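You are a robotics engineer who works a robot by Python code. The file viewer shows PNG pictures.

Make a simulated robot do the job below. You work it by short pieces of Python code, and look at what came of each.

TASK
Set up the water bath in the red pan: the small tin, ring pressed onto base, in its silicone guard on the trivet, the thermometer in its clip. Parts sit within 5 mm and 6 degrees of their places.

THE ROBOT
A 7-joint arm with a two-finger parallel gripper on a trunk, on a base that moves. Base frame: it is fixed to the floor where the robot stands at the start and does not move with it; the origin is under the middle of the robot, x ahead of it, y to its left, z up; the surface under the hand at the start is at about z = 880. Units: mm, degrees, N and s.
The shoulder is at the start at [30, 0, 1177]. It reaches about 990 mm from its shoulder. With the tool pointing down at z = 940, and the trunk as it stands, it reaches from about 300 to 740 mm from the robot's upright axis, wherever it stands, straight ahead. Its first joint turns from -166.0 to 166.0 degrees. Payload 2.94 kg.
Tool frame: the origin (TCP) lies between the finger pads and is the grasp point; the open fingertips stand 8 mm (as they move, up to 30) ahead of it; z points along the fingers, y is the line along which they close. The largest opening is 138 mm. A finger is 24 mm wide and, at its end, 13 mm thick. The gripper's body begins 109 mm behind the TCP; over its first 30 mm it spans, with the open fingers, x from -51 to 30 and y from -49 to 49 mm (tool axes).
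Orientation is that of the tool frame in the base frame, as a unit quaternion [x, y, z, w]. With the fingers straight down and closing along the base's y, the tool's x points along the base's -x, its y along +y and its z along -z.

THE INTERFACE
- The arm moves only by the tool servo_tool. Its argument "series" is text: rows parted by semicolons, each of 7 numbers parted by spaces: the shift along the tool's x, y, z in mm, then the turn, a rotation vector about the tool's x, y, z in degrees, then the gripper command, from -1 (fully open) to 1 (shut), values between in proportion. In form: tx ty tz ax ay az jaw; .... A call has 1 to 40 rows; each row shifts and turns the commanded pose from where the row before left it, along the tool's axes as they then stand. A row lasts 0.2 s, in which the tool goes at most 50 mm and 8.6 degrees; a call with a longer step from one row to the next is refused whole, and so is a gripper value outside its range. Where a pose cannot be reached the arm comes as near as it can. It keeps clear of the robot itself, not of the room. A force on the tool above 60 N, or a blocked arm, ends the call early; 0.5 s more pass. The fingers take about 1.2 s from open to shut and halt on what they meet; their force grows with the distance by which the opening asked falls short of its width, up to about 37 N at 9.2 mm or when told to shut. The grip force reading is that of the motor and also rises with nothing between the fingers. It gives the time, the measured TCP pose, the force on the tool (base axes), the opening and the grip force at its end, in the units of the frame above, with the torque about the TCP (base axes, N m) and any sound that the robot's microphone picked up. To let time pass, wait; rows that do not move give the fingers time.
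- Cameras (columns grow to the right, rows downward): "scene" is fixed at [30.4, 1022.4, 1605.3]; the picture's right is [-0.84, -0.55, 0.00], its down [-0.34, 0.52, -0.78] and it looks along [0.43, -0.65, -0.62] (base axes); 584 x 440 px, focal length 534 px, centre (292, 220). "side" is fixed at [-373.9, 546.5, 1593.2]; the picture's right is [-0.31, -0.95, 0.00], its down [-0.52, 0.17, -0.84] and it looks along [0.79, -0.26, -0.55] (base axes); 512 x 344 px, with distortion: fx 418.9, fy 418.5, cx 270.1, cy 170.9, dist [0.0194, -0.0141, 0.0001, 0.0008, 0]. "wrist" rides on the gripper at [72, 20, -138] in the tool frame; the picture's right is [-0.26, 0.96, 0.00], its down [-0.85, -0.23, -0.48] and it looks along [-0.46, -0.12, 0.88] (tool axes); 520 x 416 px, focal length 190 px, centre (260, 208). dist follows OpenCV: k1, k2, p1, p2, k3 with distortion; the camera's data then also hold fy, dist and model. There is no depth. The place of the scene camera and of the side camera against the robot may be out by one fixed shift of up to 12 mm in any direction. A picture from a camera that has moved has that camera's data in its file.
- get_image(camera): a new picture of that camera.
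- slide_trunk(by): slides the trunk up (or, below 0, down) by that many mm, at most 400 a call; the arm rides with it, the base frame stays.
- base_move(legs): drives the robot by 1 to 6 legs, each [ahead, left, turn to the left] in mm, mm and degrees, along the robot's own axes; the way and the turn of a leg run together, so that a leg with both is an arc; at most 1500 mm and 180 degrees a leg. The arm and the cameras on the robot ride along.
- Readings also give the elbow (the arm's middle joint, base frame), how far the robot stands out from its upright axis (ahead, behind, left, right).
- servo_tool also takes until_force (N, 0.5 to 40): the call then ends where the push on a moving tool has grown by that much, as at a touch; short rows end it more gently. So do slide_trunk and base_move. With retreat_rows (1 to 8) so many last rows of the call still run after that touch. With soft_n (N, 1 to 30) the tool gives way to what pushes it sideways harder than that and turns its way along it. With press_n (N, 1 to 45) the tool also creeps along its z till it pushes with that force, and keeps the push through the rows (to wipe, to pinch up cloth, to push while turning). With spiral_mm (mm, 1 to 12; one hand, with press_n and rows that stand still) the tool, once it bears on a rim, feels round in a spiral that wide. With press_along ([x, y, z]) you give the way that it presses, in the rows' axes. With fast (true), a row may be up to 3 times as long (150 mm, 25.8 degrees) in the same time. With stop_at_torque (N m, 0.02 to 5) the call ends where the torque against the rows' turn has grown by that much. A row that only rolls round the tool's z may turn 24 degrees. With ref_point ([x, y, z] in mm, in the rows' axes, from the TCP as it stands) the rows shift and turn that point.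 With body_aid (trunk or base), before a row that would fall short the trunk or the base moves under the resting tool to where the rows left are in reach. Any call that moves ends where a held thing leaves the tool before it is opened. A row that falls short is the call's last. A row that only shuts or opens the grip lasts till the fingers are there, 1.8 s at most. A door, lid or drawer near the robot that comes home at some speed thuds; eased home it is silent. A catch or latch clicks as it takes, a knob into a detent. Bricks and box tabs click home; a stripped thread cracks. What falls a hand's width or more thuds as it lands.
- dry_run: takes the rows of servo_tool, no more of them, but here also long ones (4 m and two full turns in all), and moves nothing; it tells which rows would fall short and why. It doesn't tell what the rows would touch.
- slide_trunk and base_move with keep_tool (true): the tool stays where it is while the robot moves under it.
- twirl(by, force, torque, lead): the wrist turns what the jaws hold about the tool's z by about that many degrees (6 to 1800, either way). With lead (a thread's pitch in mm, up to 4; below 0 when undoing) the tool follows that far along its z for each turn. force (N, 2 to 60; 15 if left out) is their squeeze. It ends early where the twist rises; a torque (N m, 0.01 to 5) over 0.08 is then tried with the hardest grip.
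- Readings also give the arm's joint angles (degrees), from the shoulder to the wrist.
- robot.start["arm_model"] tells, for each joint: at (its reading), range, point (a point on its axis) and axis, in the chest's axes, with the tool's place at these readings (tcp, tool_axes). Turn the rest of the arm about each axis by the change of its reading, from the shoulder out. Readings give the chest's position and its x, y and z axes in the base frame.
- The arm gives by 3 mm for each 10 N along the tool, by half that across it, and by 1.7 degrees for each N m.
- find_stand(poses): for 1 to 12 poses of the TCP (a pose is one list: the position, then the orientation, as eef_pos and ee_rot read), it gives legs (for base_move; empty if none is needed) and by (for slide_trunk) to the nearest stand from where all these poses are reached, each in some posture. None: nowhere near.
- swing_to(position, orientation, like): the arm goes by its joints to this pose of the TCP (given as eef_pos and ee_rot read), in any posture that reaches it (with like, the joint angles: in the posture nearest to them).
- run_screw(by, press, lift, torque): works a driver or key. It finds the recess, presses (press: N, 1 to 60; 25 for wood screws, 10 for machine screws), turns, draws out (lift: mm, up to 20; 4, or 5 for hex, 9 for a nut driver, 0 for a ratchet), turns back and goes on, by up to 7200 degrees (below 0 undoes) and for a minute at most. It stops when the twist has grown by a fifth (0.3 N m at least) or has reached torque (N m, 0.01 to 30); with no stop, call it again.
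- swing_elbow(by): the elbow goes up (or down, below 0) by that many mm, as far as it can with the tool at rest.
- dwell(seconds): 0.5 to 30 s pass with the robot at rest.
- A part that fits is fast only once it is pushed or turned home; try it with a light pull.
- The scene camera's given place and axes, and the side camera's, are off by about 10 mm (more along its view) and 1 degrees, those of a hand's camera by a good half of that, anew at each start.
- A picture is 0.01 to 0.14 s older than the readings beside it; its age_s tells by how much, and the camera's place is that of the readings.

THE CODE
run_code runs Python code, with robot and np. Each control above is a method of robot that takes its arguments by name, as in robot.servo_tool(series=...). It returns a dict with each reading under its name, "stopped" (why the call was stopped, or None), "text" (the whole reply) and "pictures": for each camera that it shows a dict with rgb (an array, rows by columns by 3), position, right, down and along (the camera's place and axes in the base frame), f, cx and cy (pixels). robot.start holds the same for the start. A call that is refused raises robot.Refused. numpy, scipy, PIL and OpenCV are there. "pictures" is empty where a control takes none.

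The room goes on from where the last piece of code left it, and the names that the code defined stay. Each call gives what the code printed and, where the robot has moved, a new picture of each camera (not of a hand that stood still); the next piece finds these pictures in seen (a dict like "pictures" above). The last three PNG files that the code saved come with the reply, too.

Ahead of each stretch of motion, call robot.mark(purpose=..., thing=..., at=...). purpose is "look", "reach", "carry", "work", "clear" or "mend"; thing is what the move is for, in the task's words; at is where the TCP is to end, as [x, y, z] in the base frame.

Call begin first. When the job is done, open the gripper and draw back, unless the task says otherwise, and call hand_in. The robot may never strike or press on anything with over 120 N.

Request:
begin()

```text
The code runs in /workdir/runs/start0.
t: 0.0
eef_pos: [414.8, 193.5, 1201.1]
ee_rot: [0.0, 1.0, 0.0, 0.0]
ft_force: [-1.2, -0.4, 0.0]
ft_torque: [-0.02, -0.01, 0.0]
finger_gap: 138.0
finger_force: 0.0
joint angles: [12.0, 10.5, 44.3, 96.8, -7.5, 75.7, 33.7]
elbow: [120.5, 5.5, 1527.2]
trunk travel left (down, up): [-397.0, 57.0]
robot x, y, heading: [3.2, -1.8, -0.1]
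stands out: [465.0, 283.0, 287.0, 283.0]
chest position: [0.6, 1.0, 1176.9]
chest axes: [[1.0, 0.0, 0.0], [0.0, 1.0, 0.0], [0.0, 0.0, 1.0]]
at 0 s; pictures: scene, wrist, side
```

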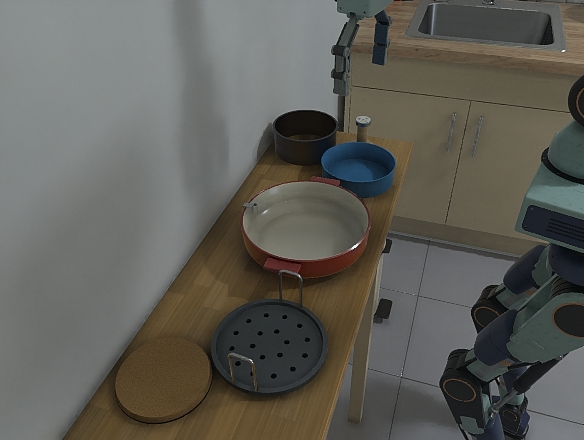

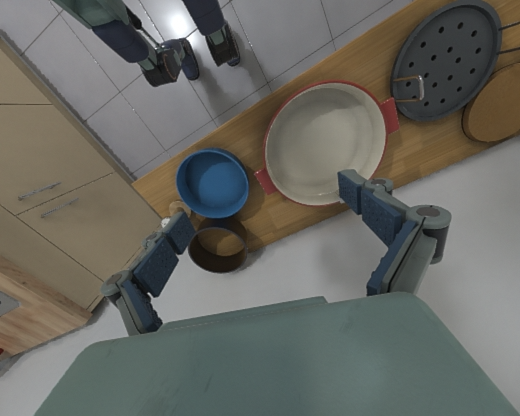

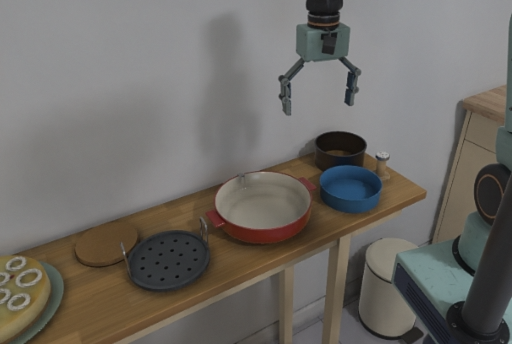

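```python
from PIL import Image
import cv2
print(robot.start.keys())
for k,v in robot.start['pictures'].items():
    print(k,{a:b for a,b in v.items() if a!='rgb'})
print(robot.start['arm_model'])
def crop(p,box,s,name):
    im=Image.fromarray(p['rgb'] if isinstance(p,dict) else p).crop(box); im=im.resize((im.width*s,im.height*s),Image.LANCZOS); im.save(name)
P0=robot.start['pictures']
crop(P0['scene'],(220,90,420,300),5,'a.png')
crop(P0['scene'],(100,250,350,440),4,'b.png')
crop(P0['side'],(190,110,430,260),5,'c.png')
```

```text
dict_keys(['stopped', 'text', 't', 'eef_pos', 'ee_rot', 'ft_force', 'ft_torque', 'finger_gap', 'finger_force', 'joint angles', 'elbow', 'trunk travel left (down, up)', 'robot x, y, heading', 'stands out', 'chest position', 'chest axes', 'pictures', 'arm_model'])
scene {'position': array([  30.4, 1022.4, 1605.3]), 'right': array([-0.8374, -0.5466,  0.    ]), 'down': array([-0.3408,  0.5221, -0.7818]), 'along': array([ 0.4274, -0.6547, -0.6235]), 'f': 534.2, 'cx': 292.0, 'cy': 220.0, 'age_s': 0.089}
wrist {'position': array([ 341.1,  212.9, 1340. ]), 'right': array([0.2636, 0.9646, 0.    ]), 'down': array([ 0.8481, -0.2318,  0.4765]), 'along': array([ 0.4597, -0.1256, -0.8792]), 'f': 189.7, 'cx': 260.0, 'cy': 208.0, 'age_s': 0.03}
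side {'position': array([-373.9,  546.5, 1593.2]), 'right': array([-0.3126, -0.9499,  0.    ]), 'down': array([-0.5208,  0.1714, -0.8363]), 'along': array([ 0.7943, -0.2614, -0.5483]), 'f': 418.9, 'cx': 270.1, 'cy': 170.9, 'fy': 418.5, 'dist': array([ 0.0194, -0.0141,  0.0001,  0.0008,  0.    ]), 'model': 'radial', 'age_s': 0.06}
{'at': [12.01, 10.47, 44.32, 96.79, -7.52, 75.75, 33.7], 'range': [[-164.0, 164.0], [-84.0, 118.0], [-147.0, 147.0], [2.0, 147.0], [-164.0, 164.0], [-115.0, 115.0], [-172.0, 172.0]], 'point': [[30.0, 0.0, -140.0], [30.0, 0.0, 0.0], [49.2, -4.1, 106.2], [122.5, 4.8, 349.6], [222.2, 65.9, 355.0], [414.2, 193.9, 296.6], [414.3, 193.9, 226.6]], 'axis': [[0.0, 0.0, -1.0], [0.2081, 0.9781, 0.0], [0.1777, -0.0378, 0.9834], [-0.5232, 0.8427, 0.1269], [0.8067, 0.5377, -0.2453], [-0.5547, 0.8321, 0.0], [0.0008, 0.0005, -1.0]], 'slides': [False, False, False, False, False, False, False], 'tcp': [414.4, 194.0, 24.6], 'tool_axes': [[-1.0, 0.0002, -0.0008], [0.0002, 1.0, 0.0005], [0.0008, 0.0005, -1.0]]}
at 0 s; pictures: a.png, b.png, c.png
```

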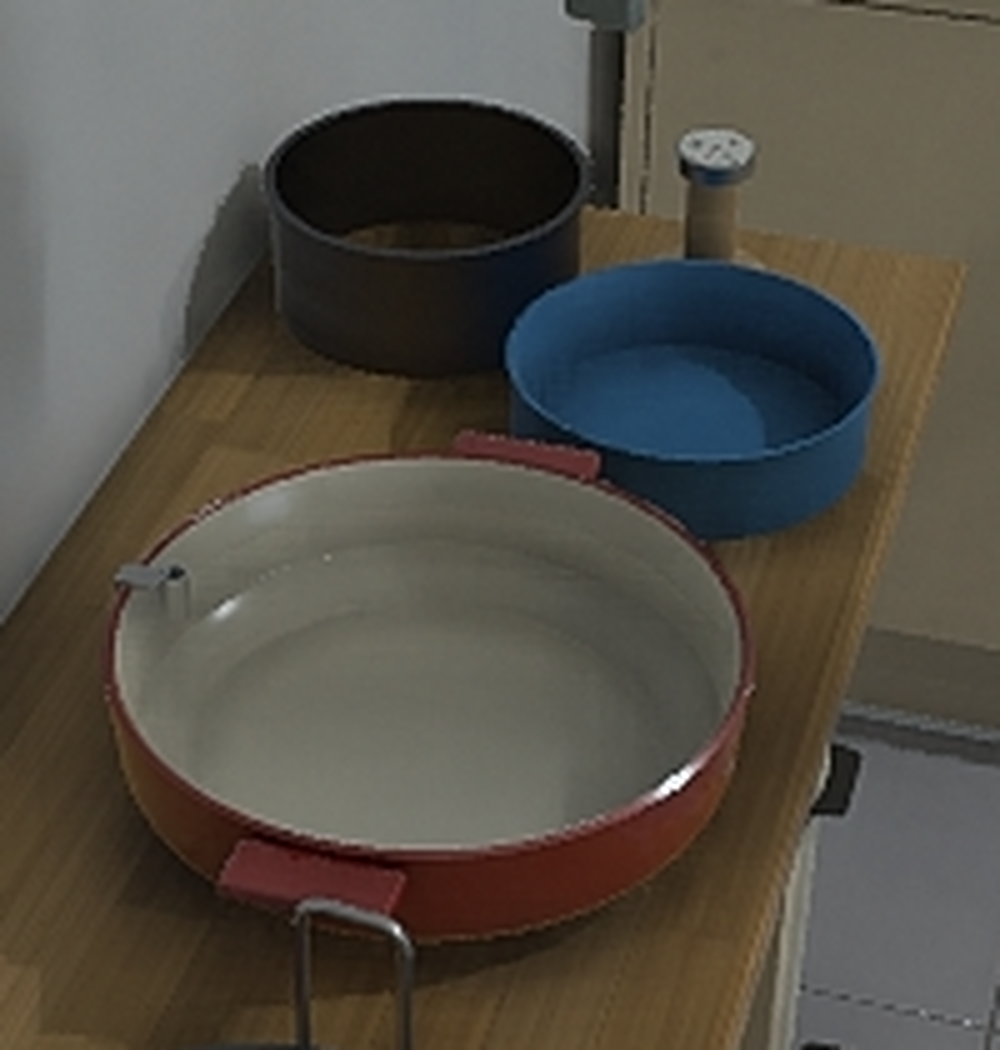

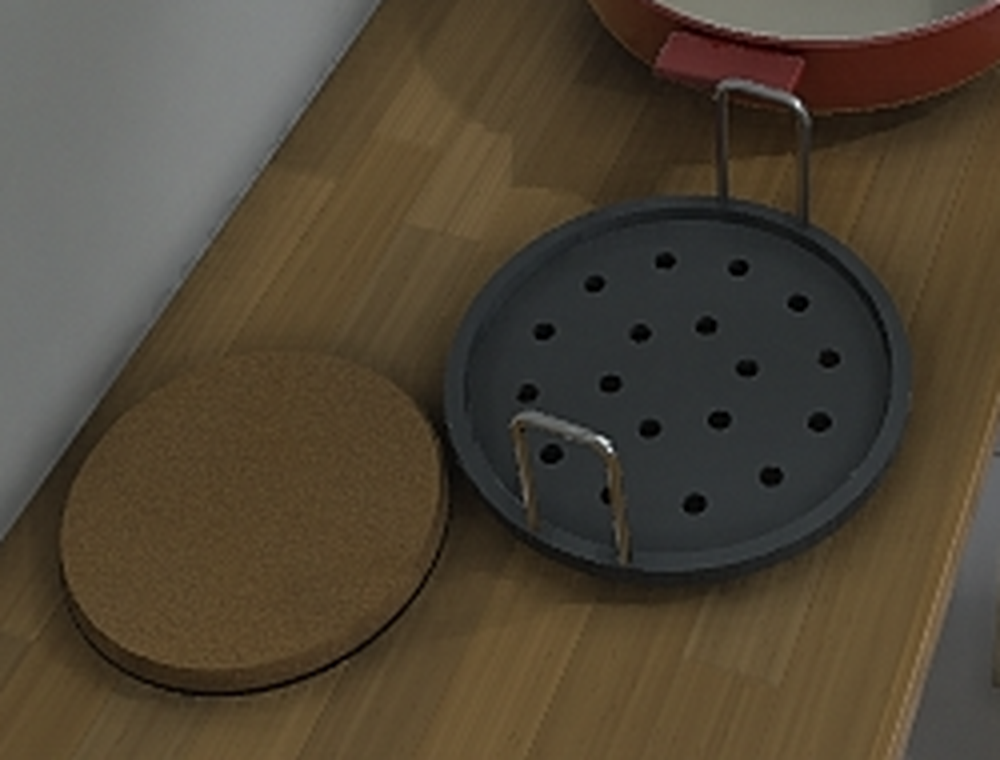

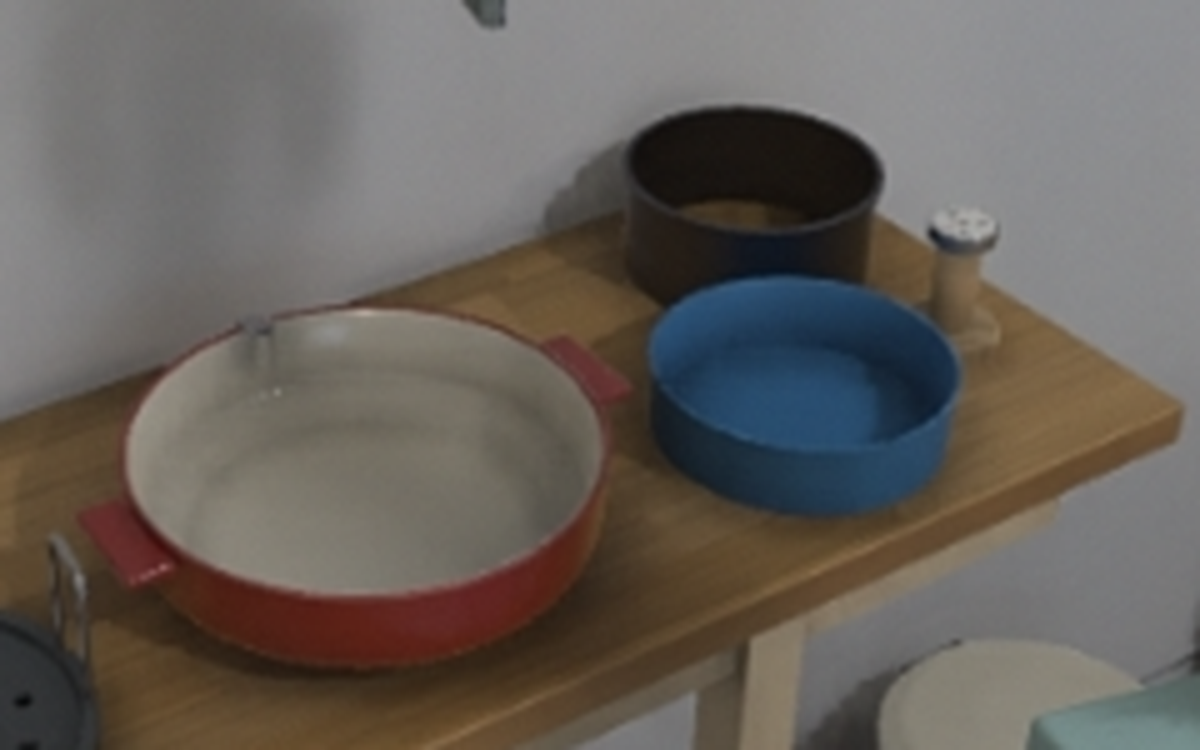

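```python
crop(P0['side'],(0,190,240,344),5,'a.png')
crop(P0['wrist'],(340,0,520,170),6,'b.png')
crop(P0['wrist'],(130,60,410,290),4,'c.png')
```

```text
at 0 s; pictures: a.png, b.png, c.png
```

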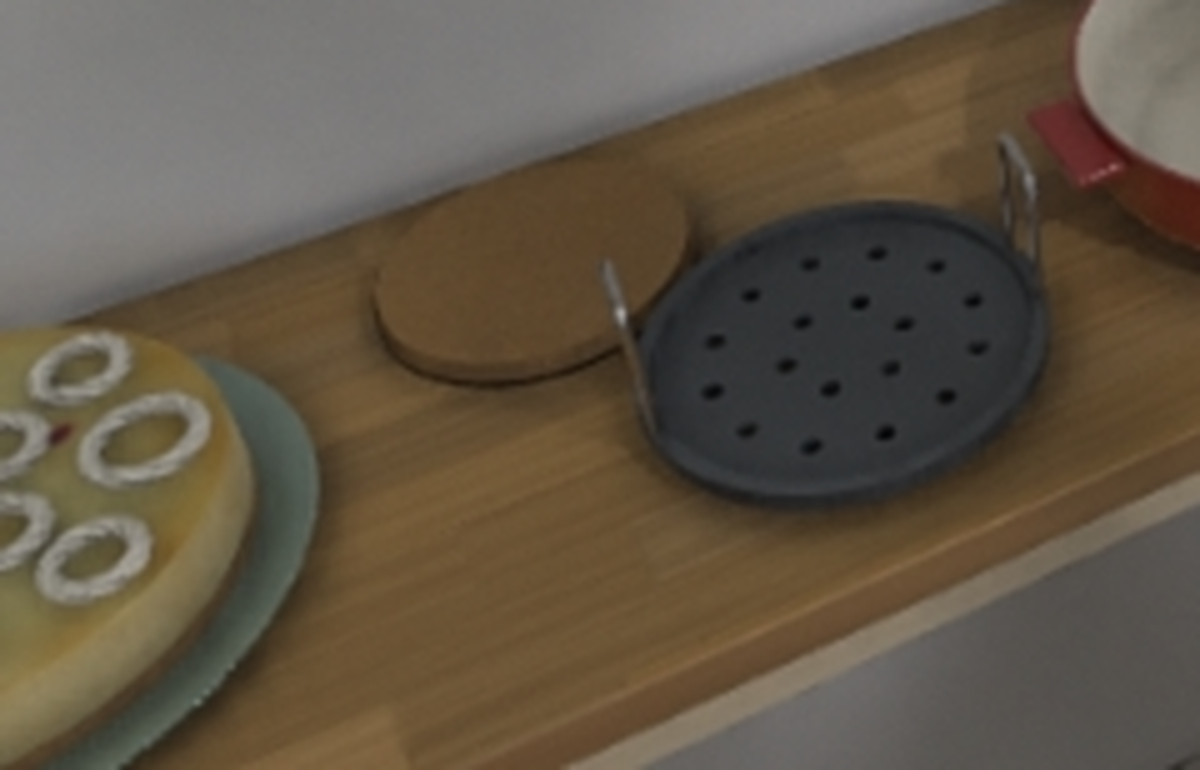

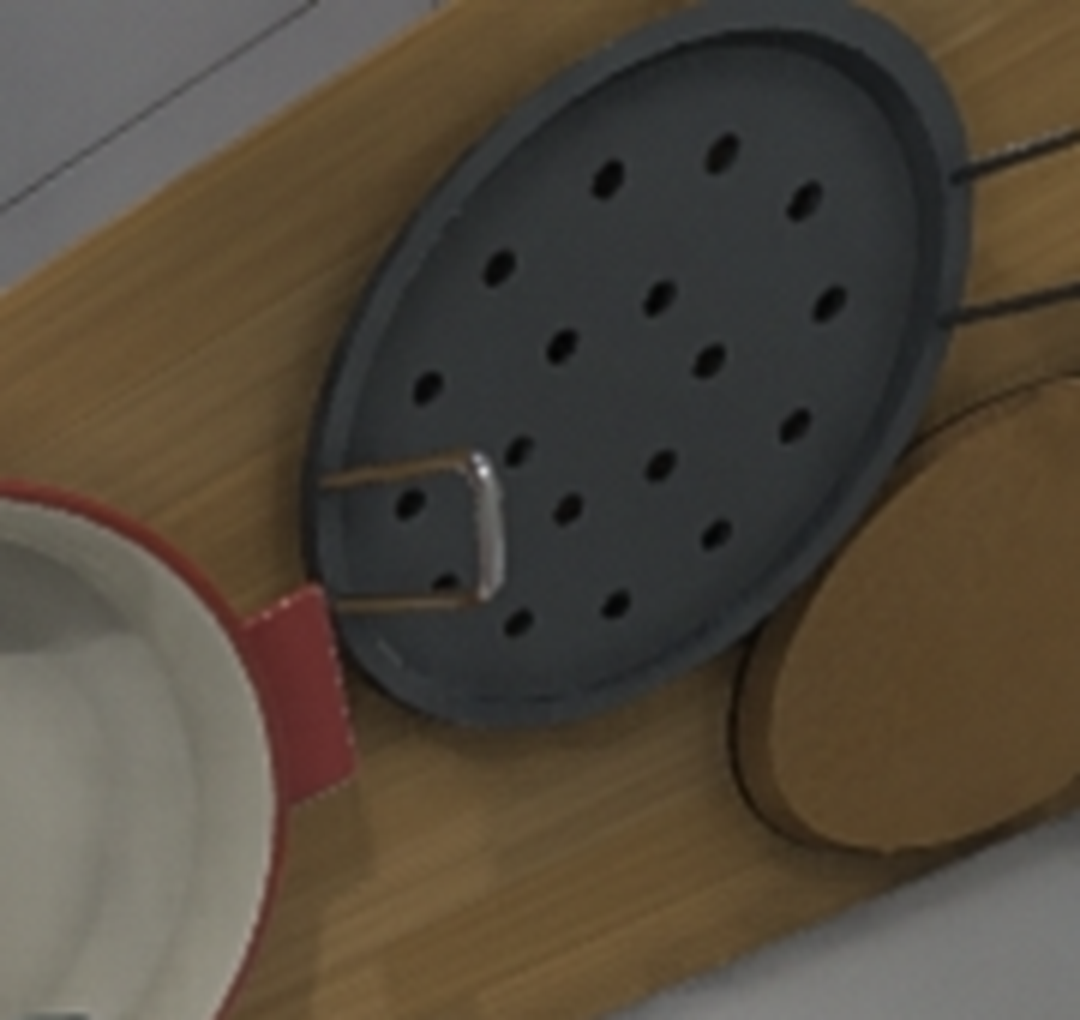

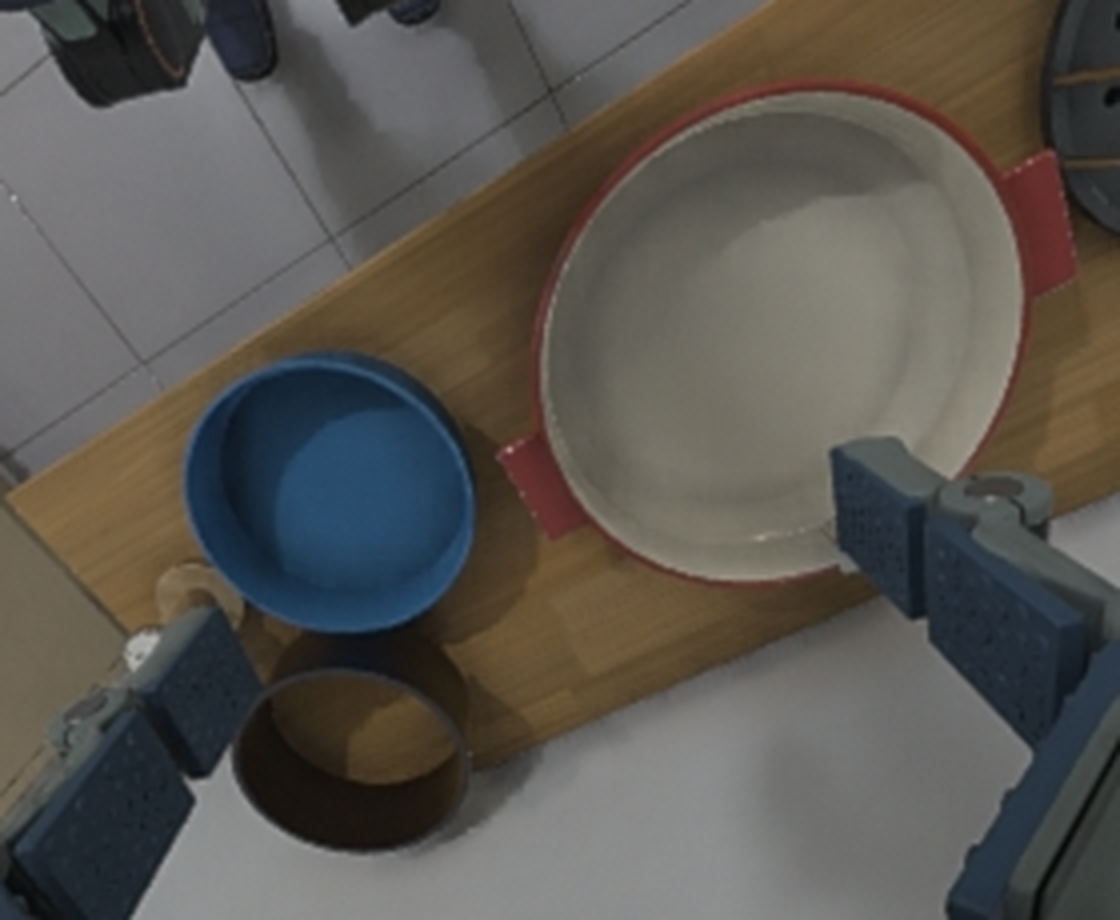

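```python
from scipy.spatial.transform import Rotation as R
from scipy.optimize import least_squares
def grab(cam,n=4):
    ims=[]
    for i in range(n):
        r=robot.get_image(camera=cam); p=r['pictures'][cam]; ims.append(p['rgb'].astype(float))
    q=dict(p); q['f32']=np.mean(ims,0); q['rgb']=np.clip(q['f32']+.5,0,255).astype(np.uint8); q['cam']=cam; q['r']={k:v for k,v in r.items() if k!='pictures'}
    q['sd']=np.std(ims,0).mean()
    return q
A={c:grab(c,6) for c in ['scene','side','wrist']}
for c in A: print(c,A[c]['sd'],A[c]['position'],A[c]['r'])
def axes(p):
    M=np.array([p['right'],p['down'],p['along']],float); u,s,vt=np.linalg.svd(M); return u@vt
def proj(p,X):
    X=np.atleast_2d(X).astype(float); c=(X-p['position'])@axes(p).T
    x=c[:,0]/c[:,2]; y=c[:,1]/c[:,2]
    if 'dist' in p:
        k1,k2,p1,p2,k3=p['dist']; r2=x*x+y*y; k=1+k1*r2+k2*r2**2+k3*r2**3
        x,y=x*k+2*p1*x*y+p2*(r2+2*x*x), y*k+p1*(r2+2*y*y)+2*p2*x*y
    return np.c_[p['f']*x+p['cx'],p.get('fy',p['f'])*y+p['cy']]
def ray(p,uv):
    uv=np.atleast_2d(uv).astype(float)
    K=np.array([[p['f'],0,p['cx']],[0,p.get('fy',p['f']),p['cy']],[0,0,1]])
    n=cv2.undistortPoints(uv.reshape(-1,1,2),K,np.array(p.get('dist',np.zeros(5)),float)).reshape(-1,2)
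    d=np.c_[n,np.ones(len(n))]@axes(p); return d/np.linalg.norm(d,axis=1)[:,None]
def onz(p,uv,z):
    d=ray(p,uv); t=(z-p['position'][2])/d[:,2]; return p['position']+d*t[:,None]
def tri(obs):
    M=np.zeros((3,3));b=np.zeros(3)
    for p,uv in obs:
        d=ray(p,uv)[0]; Q=np.eye(3)-np.outer(d,d); M+=Q; b+=Q@p['position']
    X=np.linalg.solve(M,b); return X,[np.round(proj(p,X)[0]-uv,1) for p,uv in obs]
np.set_printoptions(precision=2,suppress=True,linewidth=150)
S,D,W=A['scene'],A['side'],A['wrist']
print('thermo',tri([(S,(220+716/5,90+148/5)),(D,(190+963/5,110+223/5)),(W,(130+147/4,60+652/4))]))
print('clip',tri([(S,(220+176/5,90+572/5)),(D,(190+263/5,110+331/5))]))
print('trivet',tri([(S,(100+679/4,250+376/4)),(D,(846/5,190+345/5)),(W,(340+613/6,405/6))]))
crop(S,(220,90,420,300),5,'a.png')
crop(S,(100,250,350,440),4,'b.png')
crop(D,(190,110,430,260),5,'c.png')
```

```text
scene 0.6633452421395818 [  30.4 1022.4 1605.3] {'stopped': None, 'text': 'taken', 'taken': ''}
side 0.6636083771595016 [-373.9  546.5 1593.2] {'stopped': None, 'text': 'taken', 'taken': ''}
wrist 4.6333778811583874 [ 341.1  212.9 1340. ] {'stopped': None, 'text': 'taken', 'taken': ''}
thermo (array([529.19, -84.28, 958.84]), [array([3.4, 3.8]), array([-4.4, -0. ]), array([-4.8,  4.3])])
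clip (array([586.1 , 312.47, 930.12]), [array([0. , 0.3]), array([ 0.1, -0.2])])
trivet (array([371.45, 560.46, 887.51]), [array([ 2.5, -2.5]), array([-5. , -0.3]), array([-5.3,  1.1])])
at 0 s; pictures: a.png, b.png, c.png
```

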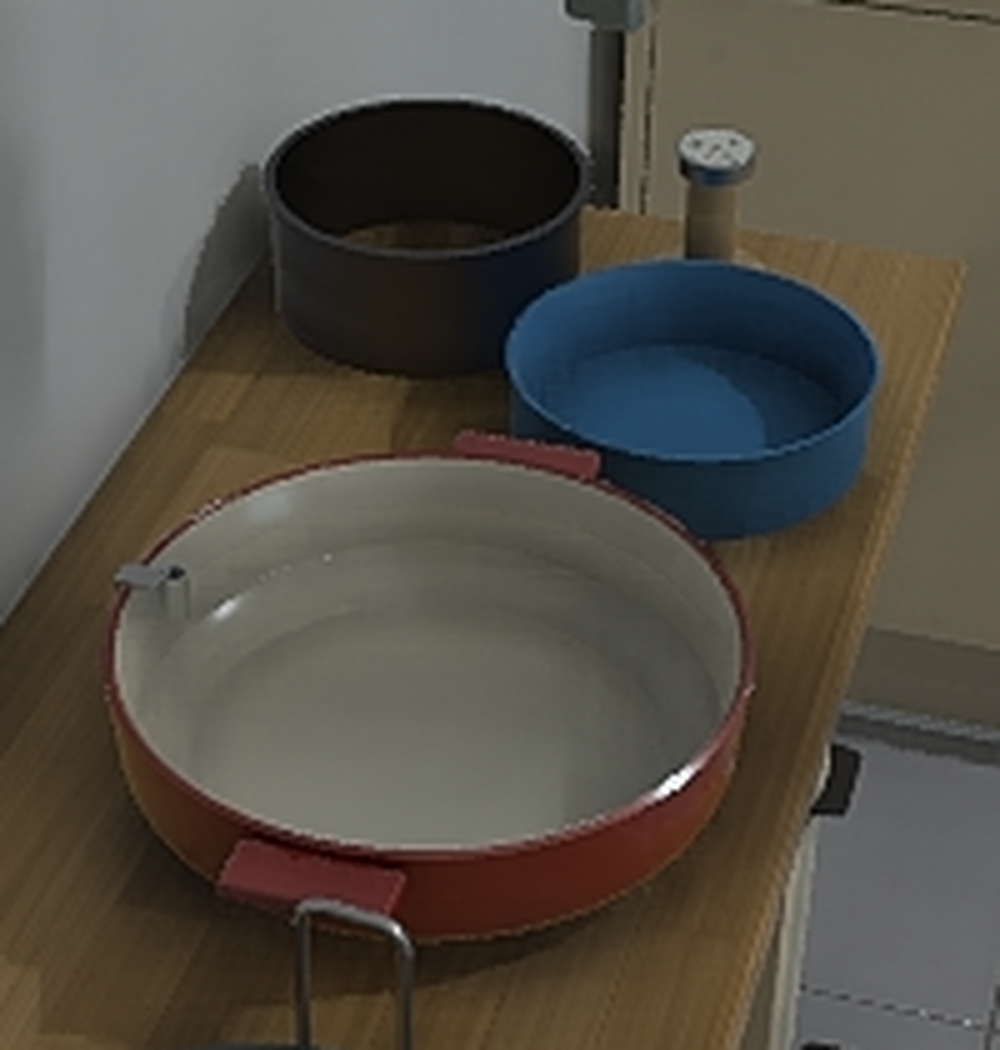

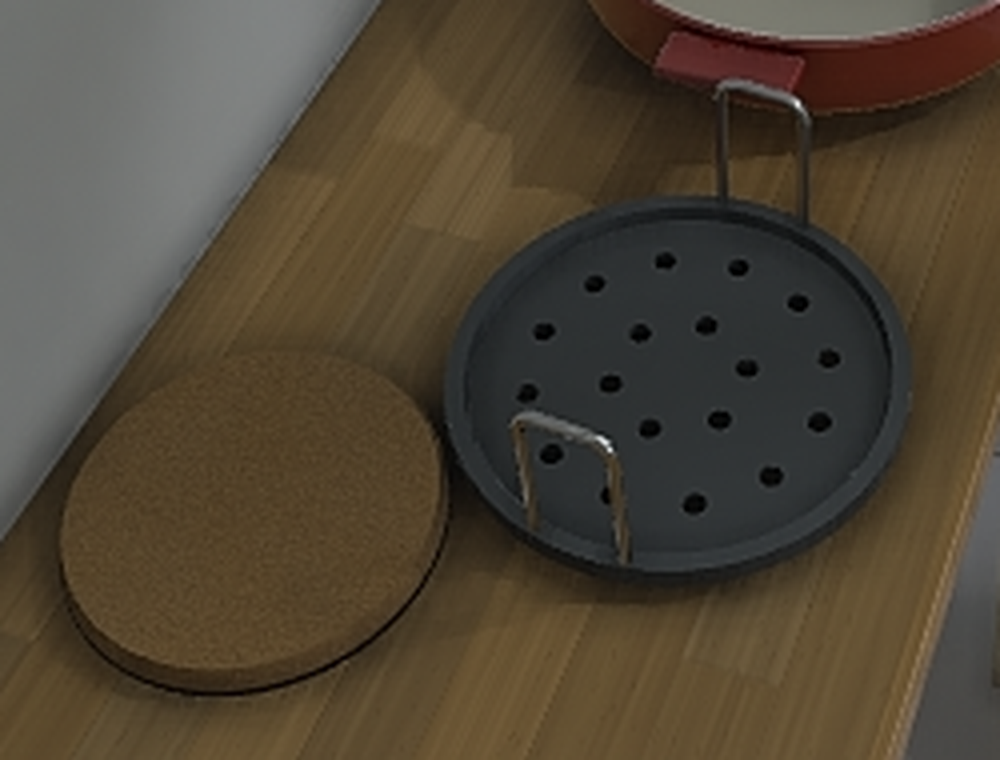

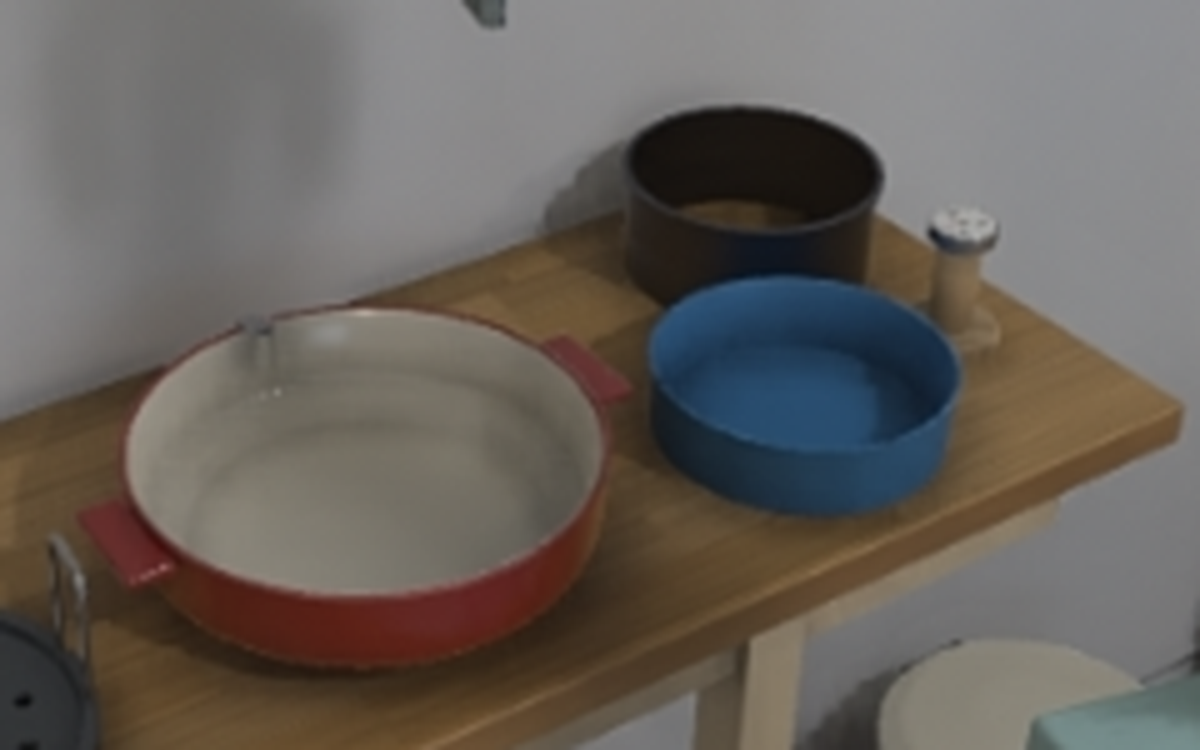

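```python
def crop(p,box,s,name,g=1.0,pts=None,curves=None):
    a=(p['f32'] if 'f32' in p else p['rgb']).astype(float)
    a=(255*(a/255)**g).clip(0,255).astype(np.uint8)
    im=Image.fromarray(a).crop(box); im=np.array(im.resize((im.width*s,im.height*s),Image.BICUBIC))
    if curves is not None:
        for c in curves:
            for q in c:
                cv2.circle(im,(int(round((q[0]-box[0])*s)),int(round((q[1]-box[1])*s))),1,(0,255,0),-1)
    if pts is not None:
        for q in pts:
            cv2.circle(im,(int(round((q[0]-box[0])*s)),int(round((q[1]-box[1])*s))),2,(255,0,0),-1)
    Image.fromarray(im).save(name)
crop(S,(315,0,415,110),9,'a.png',.7,pts=proj(S,[[414.8,193.5+69,1201.1-8],[414.8,193.5-69,1201.1-8]]))
crop(D,(260,10,380,130),8,'b.png',.7,pts=proj(D,[[414.8,193.5+69,1201.1-8],[414.8,193.5-69,1201.1-8]]))
crop(W,(90,140,470,350),3,'c.png',.7,pts=proj(W,[[414.8+a,193.5+b,1201.1-8] for a in(-12,12) for b in (-69,69)]))
```

```text
at 0 s; pictures: a.png, b.png, c.png
```

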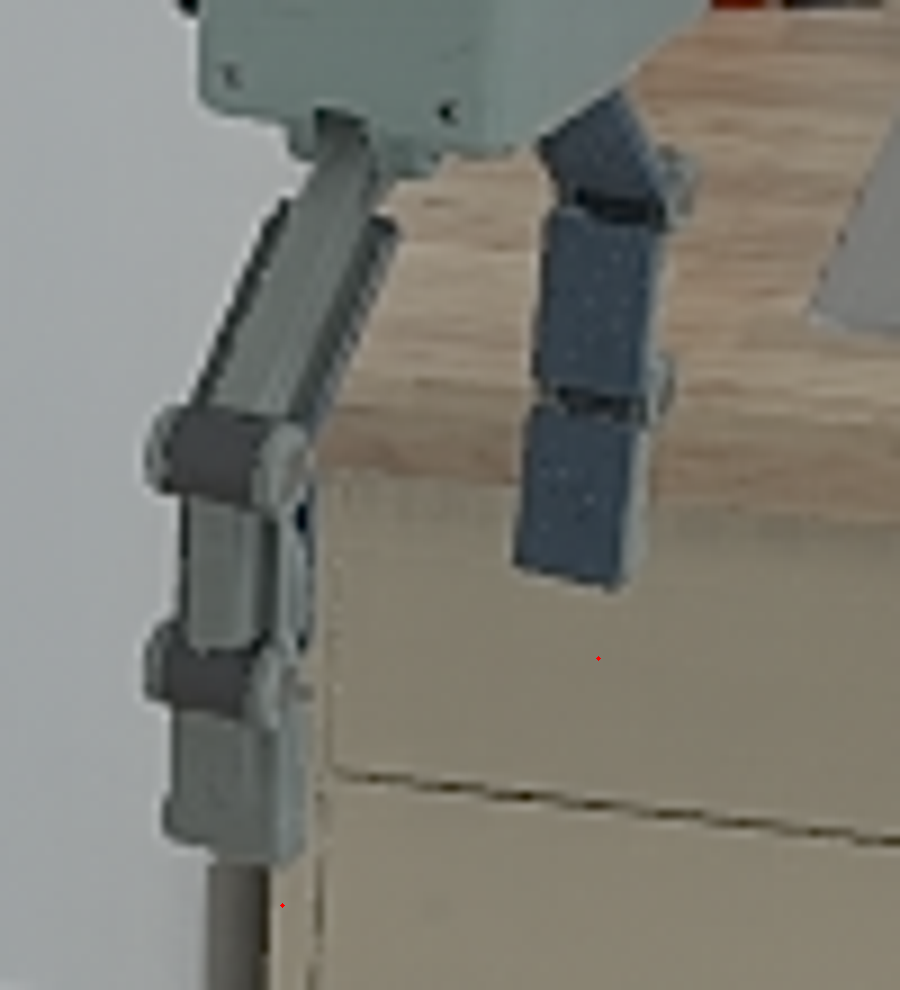

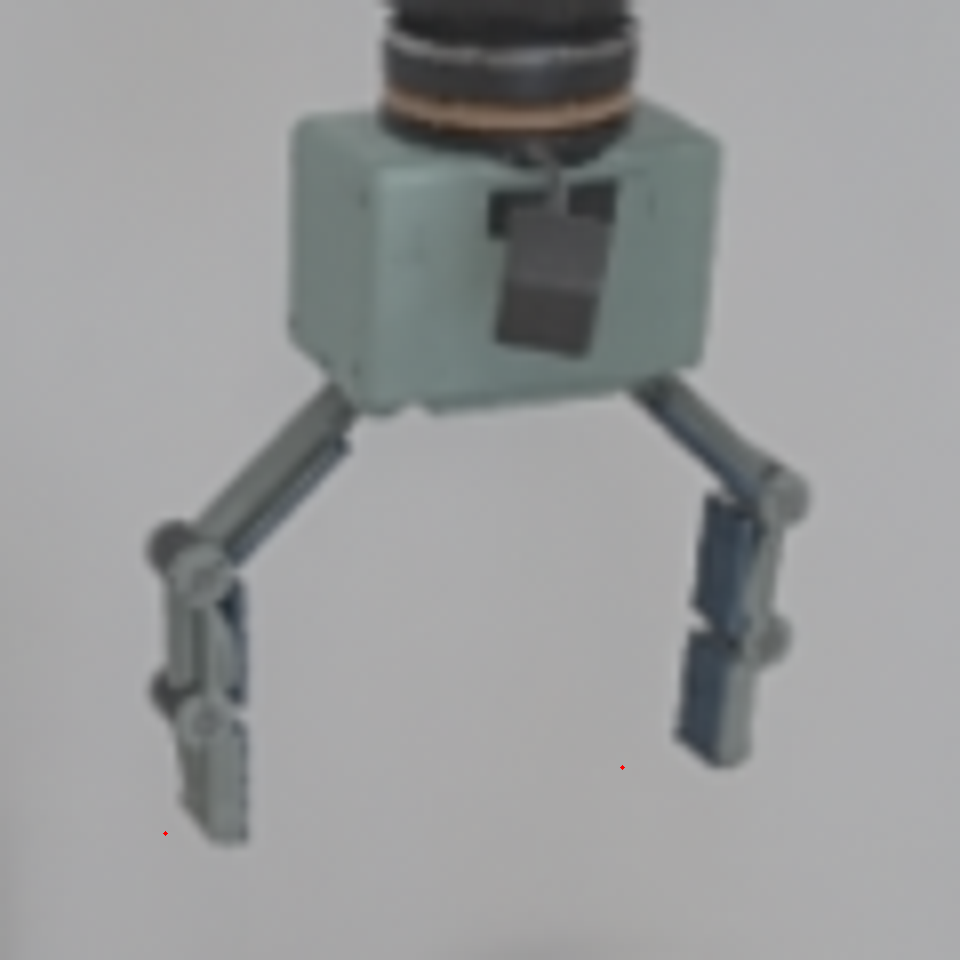

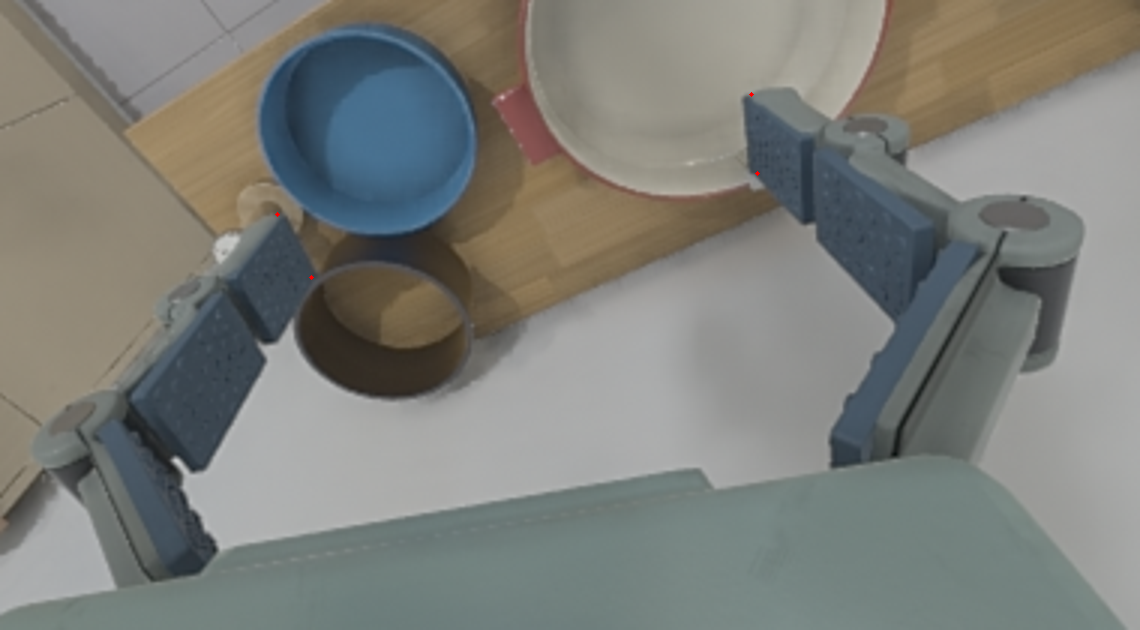

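```python
from scipy import ndimage as ni
CORR={c:np.zeros(6) for c in ['scene','side','wrist']}
def cor(p,c=None):
    c=CORR[p['cam']] if c is None else c
    M=axes(p); q=dict(p); q['position']=p['position']+c[:3]@M
    M2=R.from_rotvec(np.radians(c[3:])).as_matrix().T@M
    q['right'],q['down'],q['along']=M2; return q
def blob(p,uv,r=4):
    g=p['f32'].mean(2); u,v=uv
    for it in range(3):
        x0,y0=int(u),int(v); ys,xs=np.mgrid[y0-r:y0+r+1,x0-r:x0+r+1]; w=g[ys,xs]; bg=np.percentile(w,70); w=np.clip(bg-w-0.15*(bg-w.min()),0,None)
        u,v=(w*(xs+.5)).sum()/w.sum(),(w*(ys+.5)).sum()/w.sum()
    return np.array([u,v])
hs=[(100+a/4,250+b/4) for a,b in [(595,284),(665,261),(738,268),(798,303),(829,358),(819,422),(771,477),(694,503),(544,331),(640,333),(706,326),(747,368),(719,420),(650,428),(610,384)]]
hd=[(a/5,190+b/5) for a,b in [(751,295),(811,263),(878,253),(937,266),(974,300),(979,348),(947,397),(886,433),(812,446),(748,430),(713,391),(715,341),(803,322),(860,302),(905,324),(891,368),(830,388),(787,365)]]
hw=[(340+a/6,b/6) for a,b in [(607,180),(722,154),(805,201),(829,303),(795,426),(716,534),(616,604),(518,622),(427,388),(499,269),(562,346),(659,298),(709,360),(660,465),(568,509)]]
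hs=np.array([blob(S,h) for h in hs]);hd=np.array([blob(D,h,3) for h in hd]);hw=np.array([blob(W,h) for h in hw])
for p,h,c in[(S,hs,hs[-6:]),(D,hd,hd[-6:]),(W,hw,hw[[10,13,11,14]])]:
    X=onz(p,h,895); 
    c0=onz(p,c,895).mean(0)
    d=X-c0; print(c0); print(np.c_[np.hypot(d[:,0],d[:,1]),np.degrees(np.arctan2(d[:,1],d[:,0]))].T)
```

```text
[368.28 571.83 895.  ]
[[  62.08   62.69   63.02   62.88   62.88   62.11   62.18   62.58   62.05   28.01   28.4    28.33   27.88   28.57   28.31]
 [ -19.26  -49.5   -79.33 -109.03 -138.76 -168.86  160.79  130.58   11.27  -19.61  -79.17 -139.15  160.9   100.64   41.13]]
[358.91 549.38 895.  ]
[[  60.91   61.12   61.17   61.45   61.26   60.95   60.45   60.47   61.34   61.35   61.09   60.64   27.27   27.3    27.79   27.69   27.36   27.71]
 [  39.57    9.42  -20.76  -50.69  -80.5  -110.24 -140.23 -170.41  159.37  129.53  100.11   69.78   39.55  -20.53  -79.71 -140.38  158.79   99.79]]
[372.42 564.01 895.  ]
[[  60.55   60.5    60.3    60.49   60.76   60.68   60.66   60.19   60.79   60.72   27.54   27.24   27.63   27.48   27.29]
 [-169.68  160.4   130.17  100.04   70.26   40.32   10.51  -19.74 -110.13 -139.79 -139.4   160.72  100.01   40.65  -19.2 ]]
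at 0 s; pictures: none, as the robot has not moved
```

```python
def pose_of(r): return np.array(r['eef_pos'],float),R.from_quat(r['ee_rot'])
PAR={}   # name -> array
OBS=[]   # (view, fn(par)->3D pts, uv, sigma, tag)
CIR=[]   # (view, fn(par)->(c,r,[Rot]), uv, sigma, tag)
PRI=[]
def addpt(name,obs,sig=.5):
    if name not in PAR: PAR[name]=tri([(cor(p),np.array(uv)) for p,uv in obs])[0]
    for p,uv in obs: OBS.append((p,(lambda P,n=name:P[n]),np.atleast_2d(uv),sig,name))
def holes_xyz(t,hr,idx):
    idx=np.array(idx); rr=np.where(idx<12,hr[0],hr[1]); a=np.radians(t[3]+np.where(idx<12,idx*30,(idx-12)*60))
    return np.c_[t[0]+rr*np.cos(a),t[1]+rr*np.sin(a),np.full(len(idx),t[2])]
PAR['tv0']=np.array([372,564,895,40.3]);PAR['hr']=np.array([61,27.5])
for p,h,c0 in[(S,hs,(368.3,571.8)),(D,hd,(358.9,549.4)),(W,hw,(372.4,564))]:
    X=onz(p,h,895); M=holes_xyz([*c0,895,40.3],[61,27.5],range(18)); idx=[np.argmin(np.linalg.norm(M-x,axis=1)) for x in X]
    OBS.append((p,(lambda P,i=idx:holes_xyz(P['tv0'],P['hr'],i)),h,.25,'holes0'))
addpt('thermo',[(S,(220+716.5/5,90+148/5)),(D,(190+963/5,110+223/5))])
addpt('clip',[(S,(220+176/5,90+572/5)),(D,(190+263/5,110+331/5))])
addpt('tcorner',[(S,(220+966/5,90+261/5)),(D,(190+1183/5,110+404/5)),(W,(130+6/4,60+495/4))],.7)
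addpt('h1',[(S,(220+217/5,90+885/5)),(D,(190+78/5,110+514/5)),(W,(340+355/6,775/6))],.7)
addpt('h2',[(D,(190+130/5,110+581/5)),(W,(340+320/6,585/6))],.7)
addpt('h3',[(S,(220+460/5,90+432/5)),(D,(190+567/5,110+336/5)),(W,(130+551/4,60+541/4))],.7)
addpt('h4',[(S,(220+601/5,90+452/5)),(D,(190+632/5,110+387/5)),(W,(130+498/4,60+457/4))],.7)
addpt('tA',[(S,(100+764/4,250+92/4)),(D,(1019/5,190+158/5)),(W,(340+490/6,528/6))],1.2)
addpt('tB',[(S,(100+563/4,250+428/4)),(D,(614/5,190+289/5))],1.2)
T0=np.array([414.8,193.5,1201.1])
PAR['tip0']=np.array([12,69,8.]); PRI.append(lambda P:(P['tip0']-[12,69,8])/[.7,.7,1])
def tipf(sx,sy): return lambda P:T0+P['tip0']*[sx,sy,-1]
OBS+= [(S,tipf(1,-1),np.array([[315+514/9,567/9]]),.7,'tip'),(S,tipf(-1,-1),np.array([[315+617/9,592/9]]),.7,'tip'),
 (D,tipf(1,-1),np.array([[260+675/8,10+738/8]]),.7,'tip'),(D,tipf(-1,-1),np.array([[260+712/8,10+768/8]]),.7,'tip'),(D,tipf(-1,1),np.array([[260+248/8,10+842/8]]),.7,'tip'),
 (W,tipf(-1,-1),np.array([[90+283/3,140+215/3]]),.7,'tip'),(W,tipf(1,-1),np.array([[90+316/3,140+277/3]]),.7,'tip'),(W,tipf(-1,1),np.array([[90+743/3,140+97/3]]),.7,'tip'),(W,tipf(1,1),np.array([[90+749/3,140+171/3]]),.7,'tip')]
def cres(q,cr,uv):
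    c,r=np.array(cr[0],float),cr[1]; n=np.array([0,0,1.]) if len(cr)<3 else cr[2]
    d=ray(q,uv); t=((c-q['position'])@n)/(d@n); X=q['position']+d*t[:,None]; e=X-c; rr=np.linalg.norm(e,axis=1); e=e/rr[:,None]
    Y=c+r*e; u=proj(q,Y); tt=proj(q,Y+np.cross(n,e)*.1)-u; tt/=np.linalg.norm(tt,axis=1)[:,None]
    dd=uv-u; return dd[:,0]*tt[:,1]-dd[:,1]*tt[:,0]
def solve(verbose=True):
    names=list(PAR); sz=np.cumsum([18]+[len(PAR[n]) for n in names])
    def un(x): return {'scene':x[:6],'side':x[6:12],'wrist':x[12:18]},{n:x[sz[i]:sz[i+1]] for i,n in enumerate(names)}
    def parts(x):
        C,P=un(x); out=[]; cache={}
        def cq(p):
            if id(p) not in cache:
                c=C[p['cam']]+(P[p['jit']] if 'jit' in p else 0); cache[id(p)]=cor(p,c)
            return cache[id(p)]
        for p,fn,uv,s,tag in OBS: out.append((p['cam'],tag,(proj(cq(p),fn(P))-uv).ravel(),s))
        for p,fn,uv,s,tag in CIR: out.append((p['cam'],tag,cres(cq(p),fn(P),uv),s))
        return C,P,out
    def f(x):
        C,P,out=parts(x)
        return np.concatenate([o[2]/o[3] for o in out]+[C['scene']/[12,12,15,1,1,1],C['side']/[12,12,15,1,1,1],C['wrist']/[4,4,6,.6,.6,.6]]+[np.atleast_1d(g(P)) for g in PRI])
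    x0=np.concatenate([CORR['scene'],CORR['side'],CORR['wrist']]+[PAR[n] for n in names])
    s=least_squares(f,x0,loss='soft_l1',f_scale=2,x_scale='jac',max_nfev=25)
    C,P,out=parts(s.x); CORR.update(C); PAR.update(P)
    sd=np.sqrt(np.diag(np.linalg.pinv(s.jac.T@s.jac))); Cs,Ps=un(sd)
    if verbose:
        for c in C: print(c,C[c],Cs[c])
        for n in P: print(n,P[n],Ps[n])
        print([(o[0],o[1],round(float(np.sqrt(np.mean(o[2]**2))),2)) for o in out])
solve()
```

```text
scene [ 1.69  2.45 15.14 -0.32  0.06  1.34] [4.9  4.63 9.14 0.23 0.27 0.19]
side [-7.42  3.66 -1.06  0.07 -0.81  0.38] [4.94 4.54 8.57 0.25 0.29 0.17]
wrist [ 1.57  1.38 -4.88  0.48 -0.44  0.17] [0.74 0.79 1.72 0.18 0.19 0.21]
tv0 [370.26 572.02 888.93  39.66] [1.93 3.64 3.78 0.24]
hr [61.78 27.92] [0.61 0.3 ]
thermo [521.68 -65.26 961.45] [3.33 4.33 3.96]
clip [555.92 344.36 954.13] [2.98 2.56 3.73]
tcorner [ 419.1  -157.87  881.01] [2.52 4.81 4.88]
h1 [451.43 468.21 937.31] [1.93 2.78 3.51]
h2 [390.79 453.47 939.4 ] [1.85 2.76 3.75]
h3 [521.2  180.53 937.1 ] [2.4  1.81 3.84]
h4 [461.73 165.49 939.14] [1.96 1.73 3.74]
tA [385.01 481.57 967.22] [2.03 3.01 3.52]
tB [356.09 660.68 965.39] [3.51 4.83 4.88]
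tip0 [11.77 69.18  8.08] [0.31 0.58 0.98]
[('scene', 'holes0', 0.07), ('side', 'holes0', 0.07), ('wrist', 'holes0', 0.06), ('scene', 'thermo', 0.02), ('side', 'thermo', 0.02), ('scene', 'clip', 0.11), ('side', 'clip', 0.16), ('scene', 'tcorner', 0.11), ('side', 'tcorner', 0.15), ('wrist', 'tcorner', 0.17), ('scene', 'h1', 0.11), ('side', 'h1', 0.26), ('wrist', 'h1', 0.09), ('side', 'h2', 0.05), ('wrist', 'h2', 0.04), ('scene', 'h3', 0.27), ('side', 'h3', 0.24), ('wrist', 'h3', 0.19), ('scene', 'h4', 0.3), ('side', 'h4', 0.21), ('wrist', 'h4', 0.31), ('scene', 'tA', 0.1), ('side', 'tA', 0.46), ('wrist', 'tA', 0.35), ('scene', 'tB', 0.22), ('side', 'tB', 0.32), ('scene', 'tip', 0.05), ('scene', 'tip', 0.17), ('side', 'tip', 0.03), ('side', 'tip', 0.19), ('side', 'tip', 0.27), ('wrist', 'tip', 0.1), ('wrist', 'tip', 0.26), ('wrist', 'tip', 0.04), ('wrist', 'tip', 0.36)]
at 0 s; pictures: none, as the robot has not moved
```

```python
def cpts(c,r,n=90,a0=0,a1=360):
    a=np.radians(np.linspace(a0,a1,n,endpoint=False)); return np.c_[c[0]+r*np.cos(a),c[1]+r*np.sin(a),np.full(n,c[2])]
def fitc(obs,x0,fixz=None):
    def f(x):
        c=[x[0],x[1],x[2] if fixz is None else fixz]
        return np.concatenate([cres(cor(p),(c,x[3]),np.array(uv,float)) for p,uv in obs]+[[1e-4*(x[2]-x0[2])]])
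    s=least_squares(f,x0,loss='soft_l1',f_scale=.5); x=s.x.copy()
    if fixz is not None: x[2]=fixz
    return x,round(float(np.sqrt(np.mean(s.fun**2))),2)
sa=lambda L:[(220+a/5,90+b/5) for a,b in L]; sb=lambda L:[(100+a/4,250+b/4) for a,b in L]
dc=lambda L:[(190+a/5,110+b/5) for a,b in L]; da=lambda L:[(a/5,190+b/5) for a,b in L]
wc=lambda L:[(130+a/4,60+b/4) for a,b in L]; wb=lambda L:[(340+a/6,b/6) for a,b in L]
G={}
G['ring_in']=fitc([(S,sa([(272,180),(430,105),(585,178),(430,252),(340,238),(530,232)])),(D,dc([(631,160),(750,109),(879,180),(770,229)])),(W,wc([(238,755),(335,674),(464,770),(360,848)]))],[600,0,950,70])
G['ring_out']=fitc([(S,sa([(264,180),(430,98),(592,178),(430,260)])),(D,dc([(624,160),(750,104),(885,180),(770,235)])),(W,wc([(231,755),(335,667),(471,770),(360,853)]))],[600,0,950,70])
G['ring_bot']=fitc([(S,sa([(290,330),(350,364),(430,376),(490,370)])),(D,dc([(632,278),(662,303)])),(W,wc([(468,700),(440,655)]))],[600,0,880,70])
G['guard_out']=fitc([(S,sa([(503,355),(690,257),(881,365),(700,462)])),(D,dc([(648,355),(790,275),(963,375),(820,451)])),(W,wc([(184,480),(310,358),(476,510),(350,634)]))],[470,60,930,80])
G['guard_bot']=fitc([(S,sa([(720,538),(800,520),(855,478)])),(D,dc([(660,448),(730,500),(810,516),(890,504),(940,468)]))],[470,60,880,80])
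G['guard_floor']=fitc([(S,sa([(580,360),(690,340),(780,357),(830,390)])),(D,dc([(690,362),(790,340),(880,362),(925,400)])),(W,wc([(222,470),(260,555),(350,595),(430,570)]))],[470,60,880,80])
G['pan_in']=fitc([(S,sa([(114,650),(420,458),(744,670),(450,850),(250,810),(650,806)])),(D,dc([(126,460),(360,308),(604,440),(350,593)])),(W,wc([(541,370),(820,92),(1025,290),(740,581)]))],[450,320,950,120])
G['pan_out']=fitc([(S,sa([(105,650),(420,451),(754,670),(450,860)])),(D,dc([(119,460),(360,303),(611,440)])),(W,wc([(1032,290),(740,587)]))],[450,320,950,120])
G['pan_floor']=fitc([(S,sa([(205,710),(280,635),(420,605),(560,640),(640,720)])),(D,dc([(195,510),(260,448),(370,425),(480,450),(535,500)]))],[450,320,885,100])
G['tv_out']=fitc([(S,sb([(444,400),(690,196),(912,370),(670,574)])),(D,da([(860,200),(700,258),(1047,310)])),(W,wb([(972,190),(510,728),(760,620),(318,520),(540,100)]))],[370,572,895,95])
G['tv_in']=fitc([(S,sb([(464,380),(690,208),(893,370),(680,553)])),(W,wb([(945,220),(760,30),(520,698),(348,450)]))],[370,572,895,85])
G['crust']=fitc([(S,sb([(60,540),(280,352),(441,470),(210,669),(350,625),(130,410)])),(D,da([(377,295),(480,366),(600,340),(688,230)])),(W,wb([(772,720),(880,852),(900,490),(1000,410)]))],[500,680,895,70])
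G['base']=fitc([(S,sb([(66,600),(130,673),(220,695),(330,665),(410,595),(450,505)])),(D,da([(377,318),(420,370),(490,385),(600,360)])),(W,wb([(728,730),(770,830),(930,432),(1020,383)]))],[500,680,880,70])
for k,v in G.items(): print(k,v)
cv=lambda p,ks:[proj(cor(p),cpts(G[k][0][:3],G[k][0][3])) for k in ks]
crop(S,(220,90,420,300),5,'a.png',.7,curves=cv(S,G));crop(S,(100,250,350,440),4,'b.png',.7,curves=cv(S,G));crop(W,(130,0,520,290),3,'c.png',.7,curves=cv(W,G))
```

```text
ring_in (array([640.39,  10.22, 949.9 ,  75.68]), 0.33)
ring_out (array([640.99,  10.15, 948.94,  80.6 ]), 0.24)
ring_bot (array([644.18,   2.69, 878.89,  80.59]), 0.18)
guard_out (array([469.81,  60.4 , 928.47,  85.81]), 0.25)
guard_bot (array([470.81,  58.08, 882.47,  82.88]), 0.08)
guard_floor (array([471.28,  59.18, 886.42,  77.82]), 0.29)
pan_in (array([455.38, 317.48, 945.38, 121.73]), 0.68)
pan_out (array([455.31, 317.15, 944.78, 126.06]), 0.16)
pan_floor (array([460.6 , 316.3 , 883.6 ,  92.36]), 0.45)
tv_out (array([370.79, 572.75, 894.39,  94.37]), 0.39)
tv_in (array([370.04, 572.31, 895.14,  86.44]), 0.32)
crust (array([475.75, 709.3 , 892.93,  72.1 ]), 0.48)
base (array([476.34, 709.  , 881.55,  74.96]), 0.44)
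at 0 s; pictures: a.png, b.png, c.png
```

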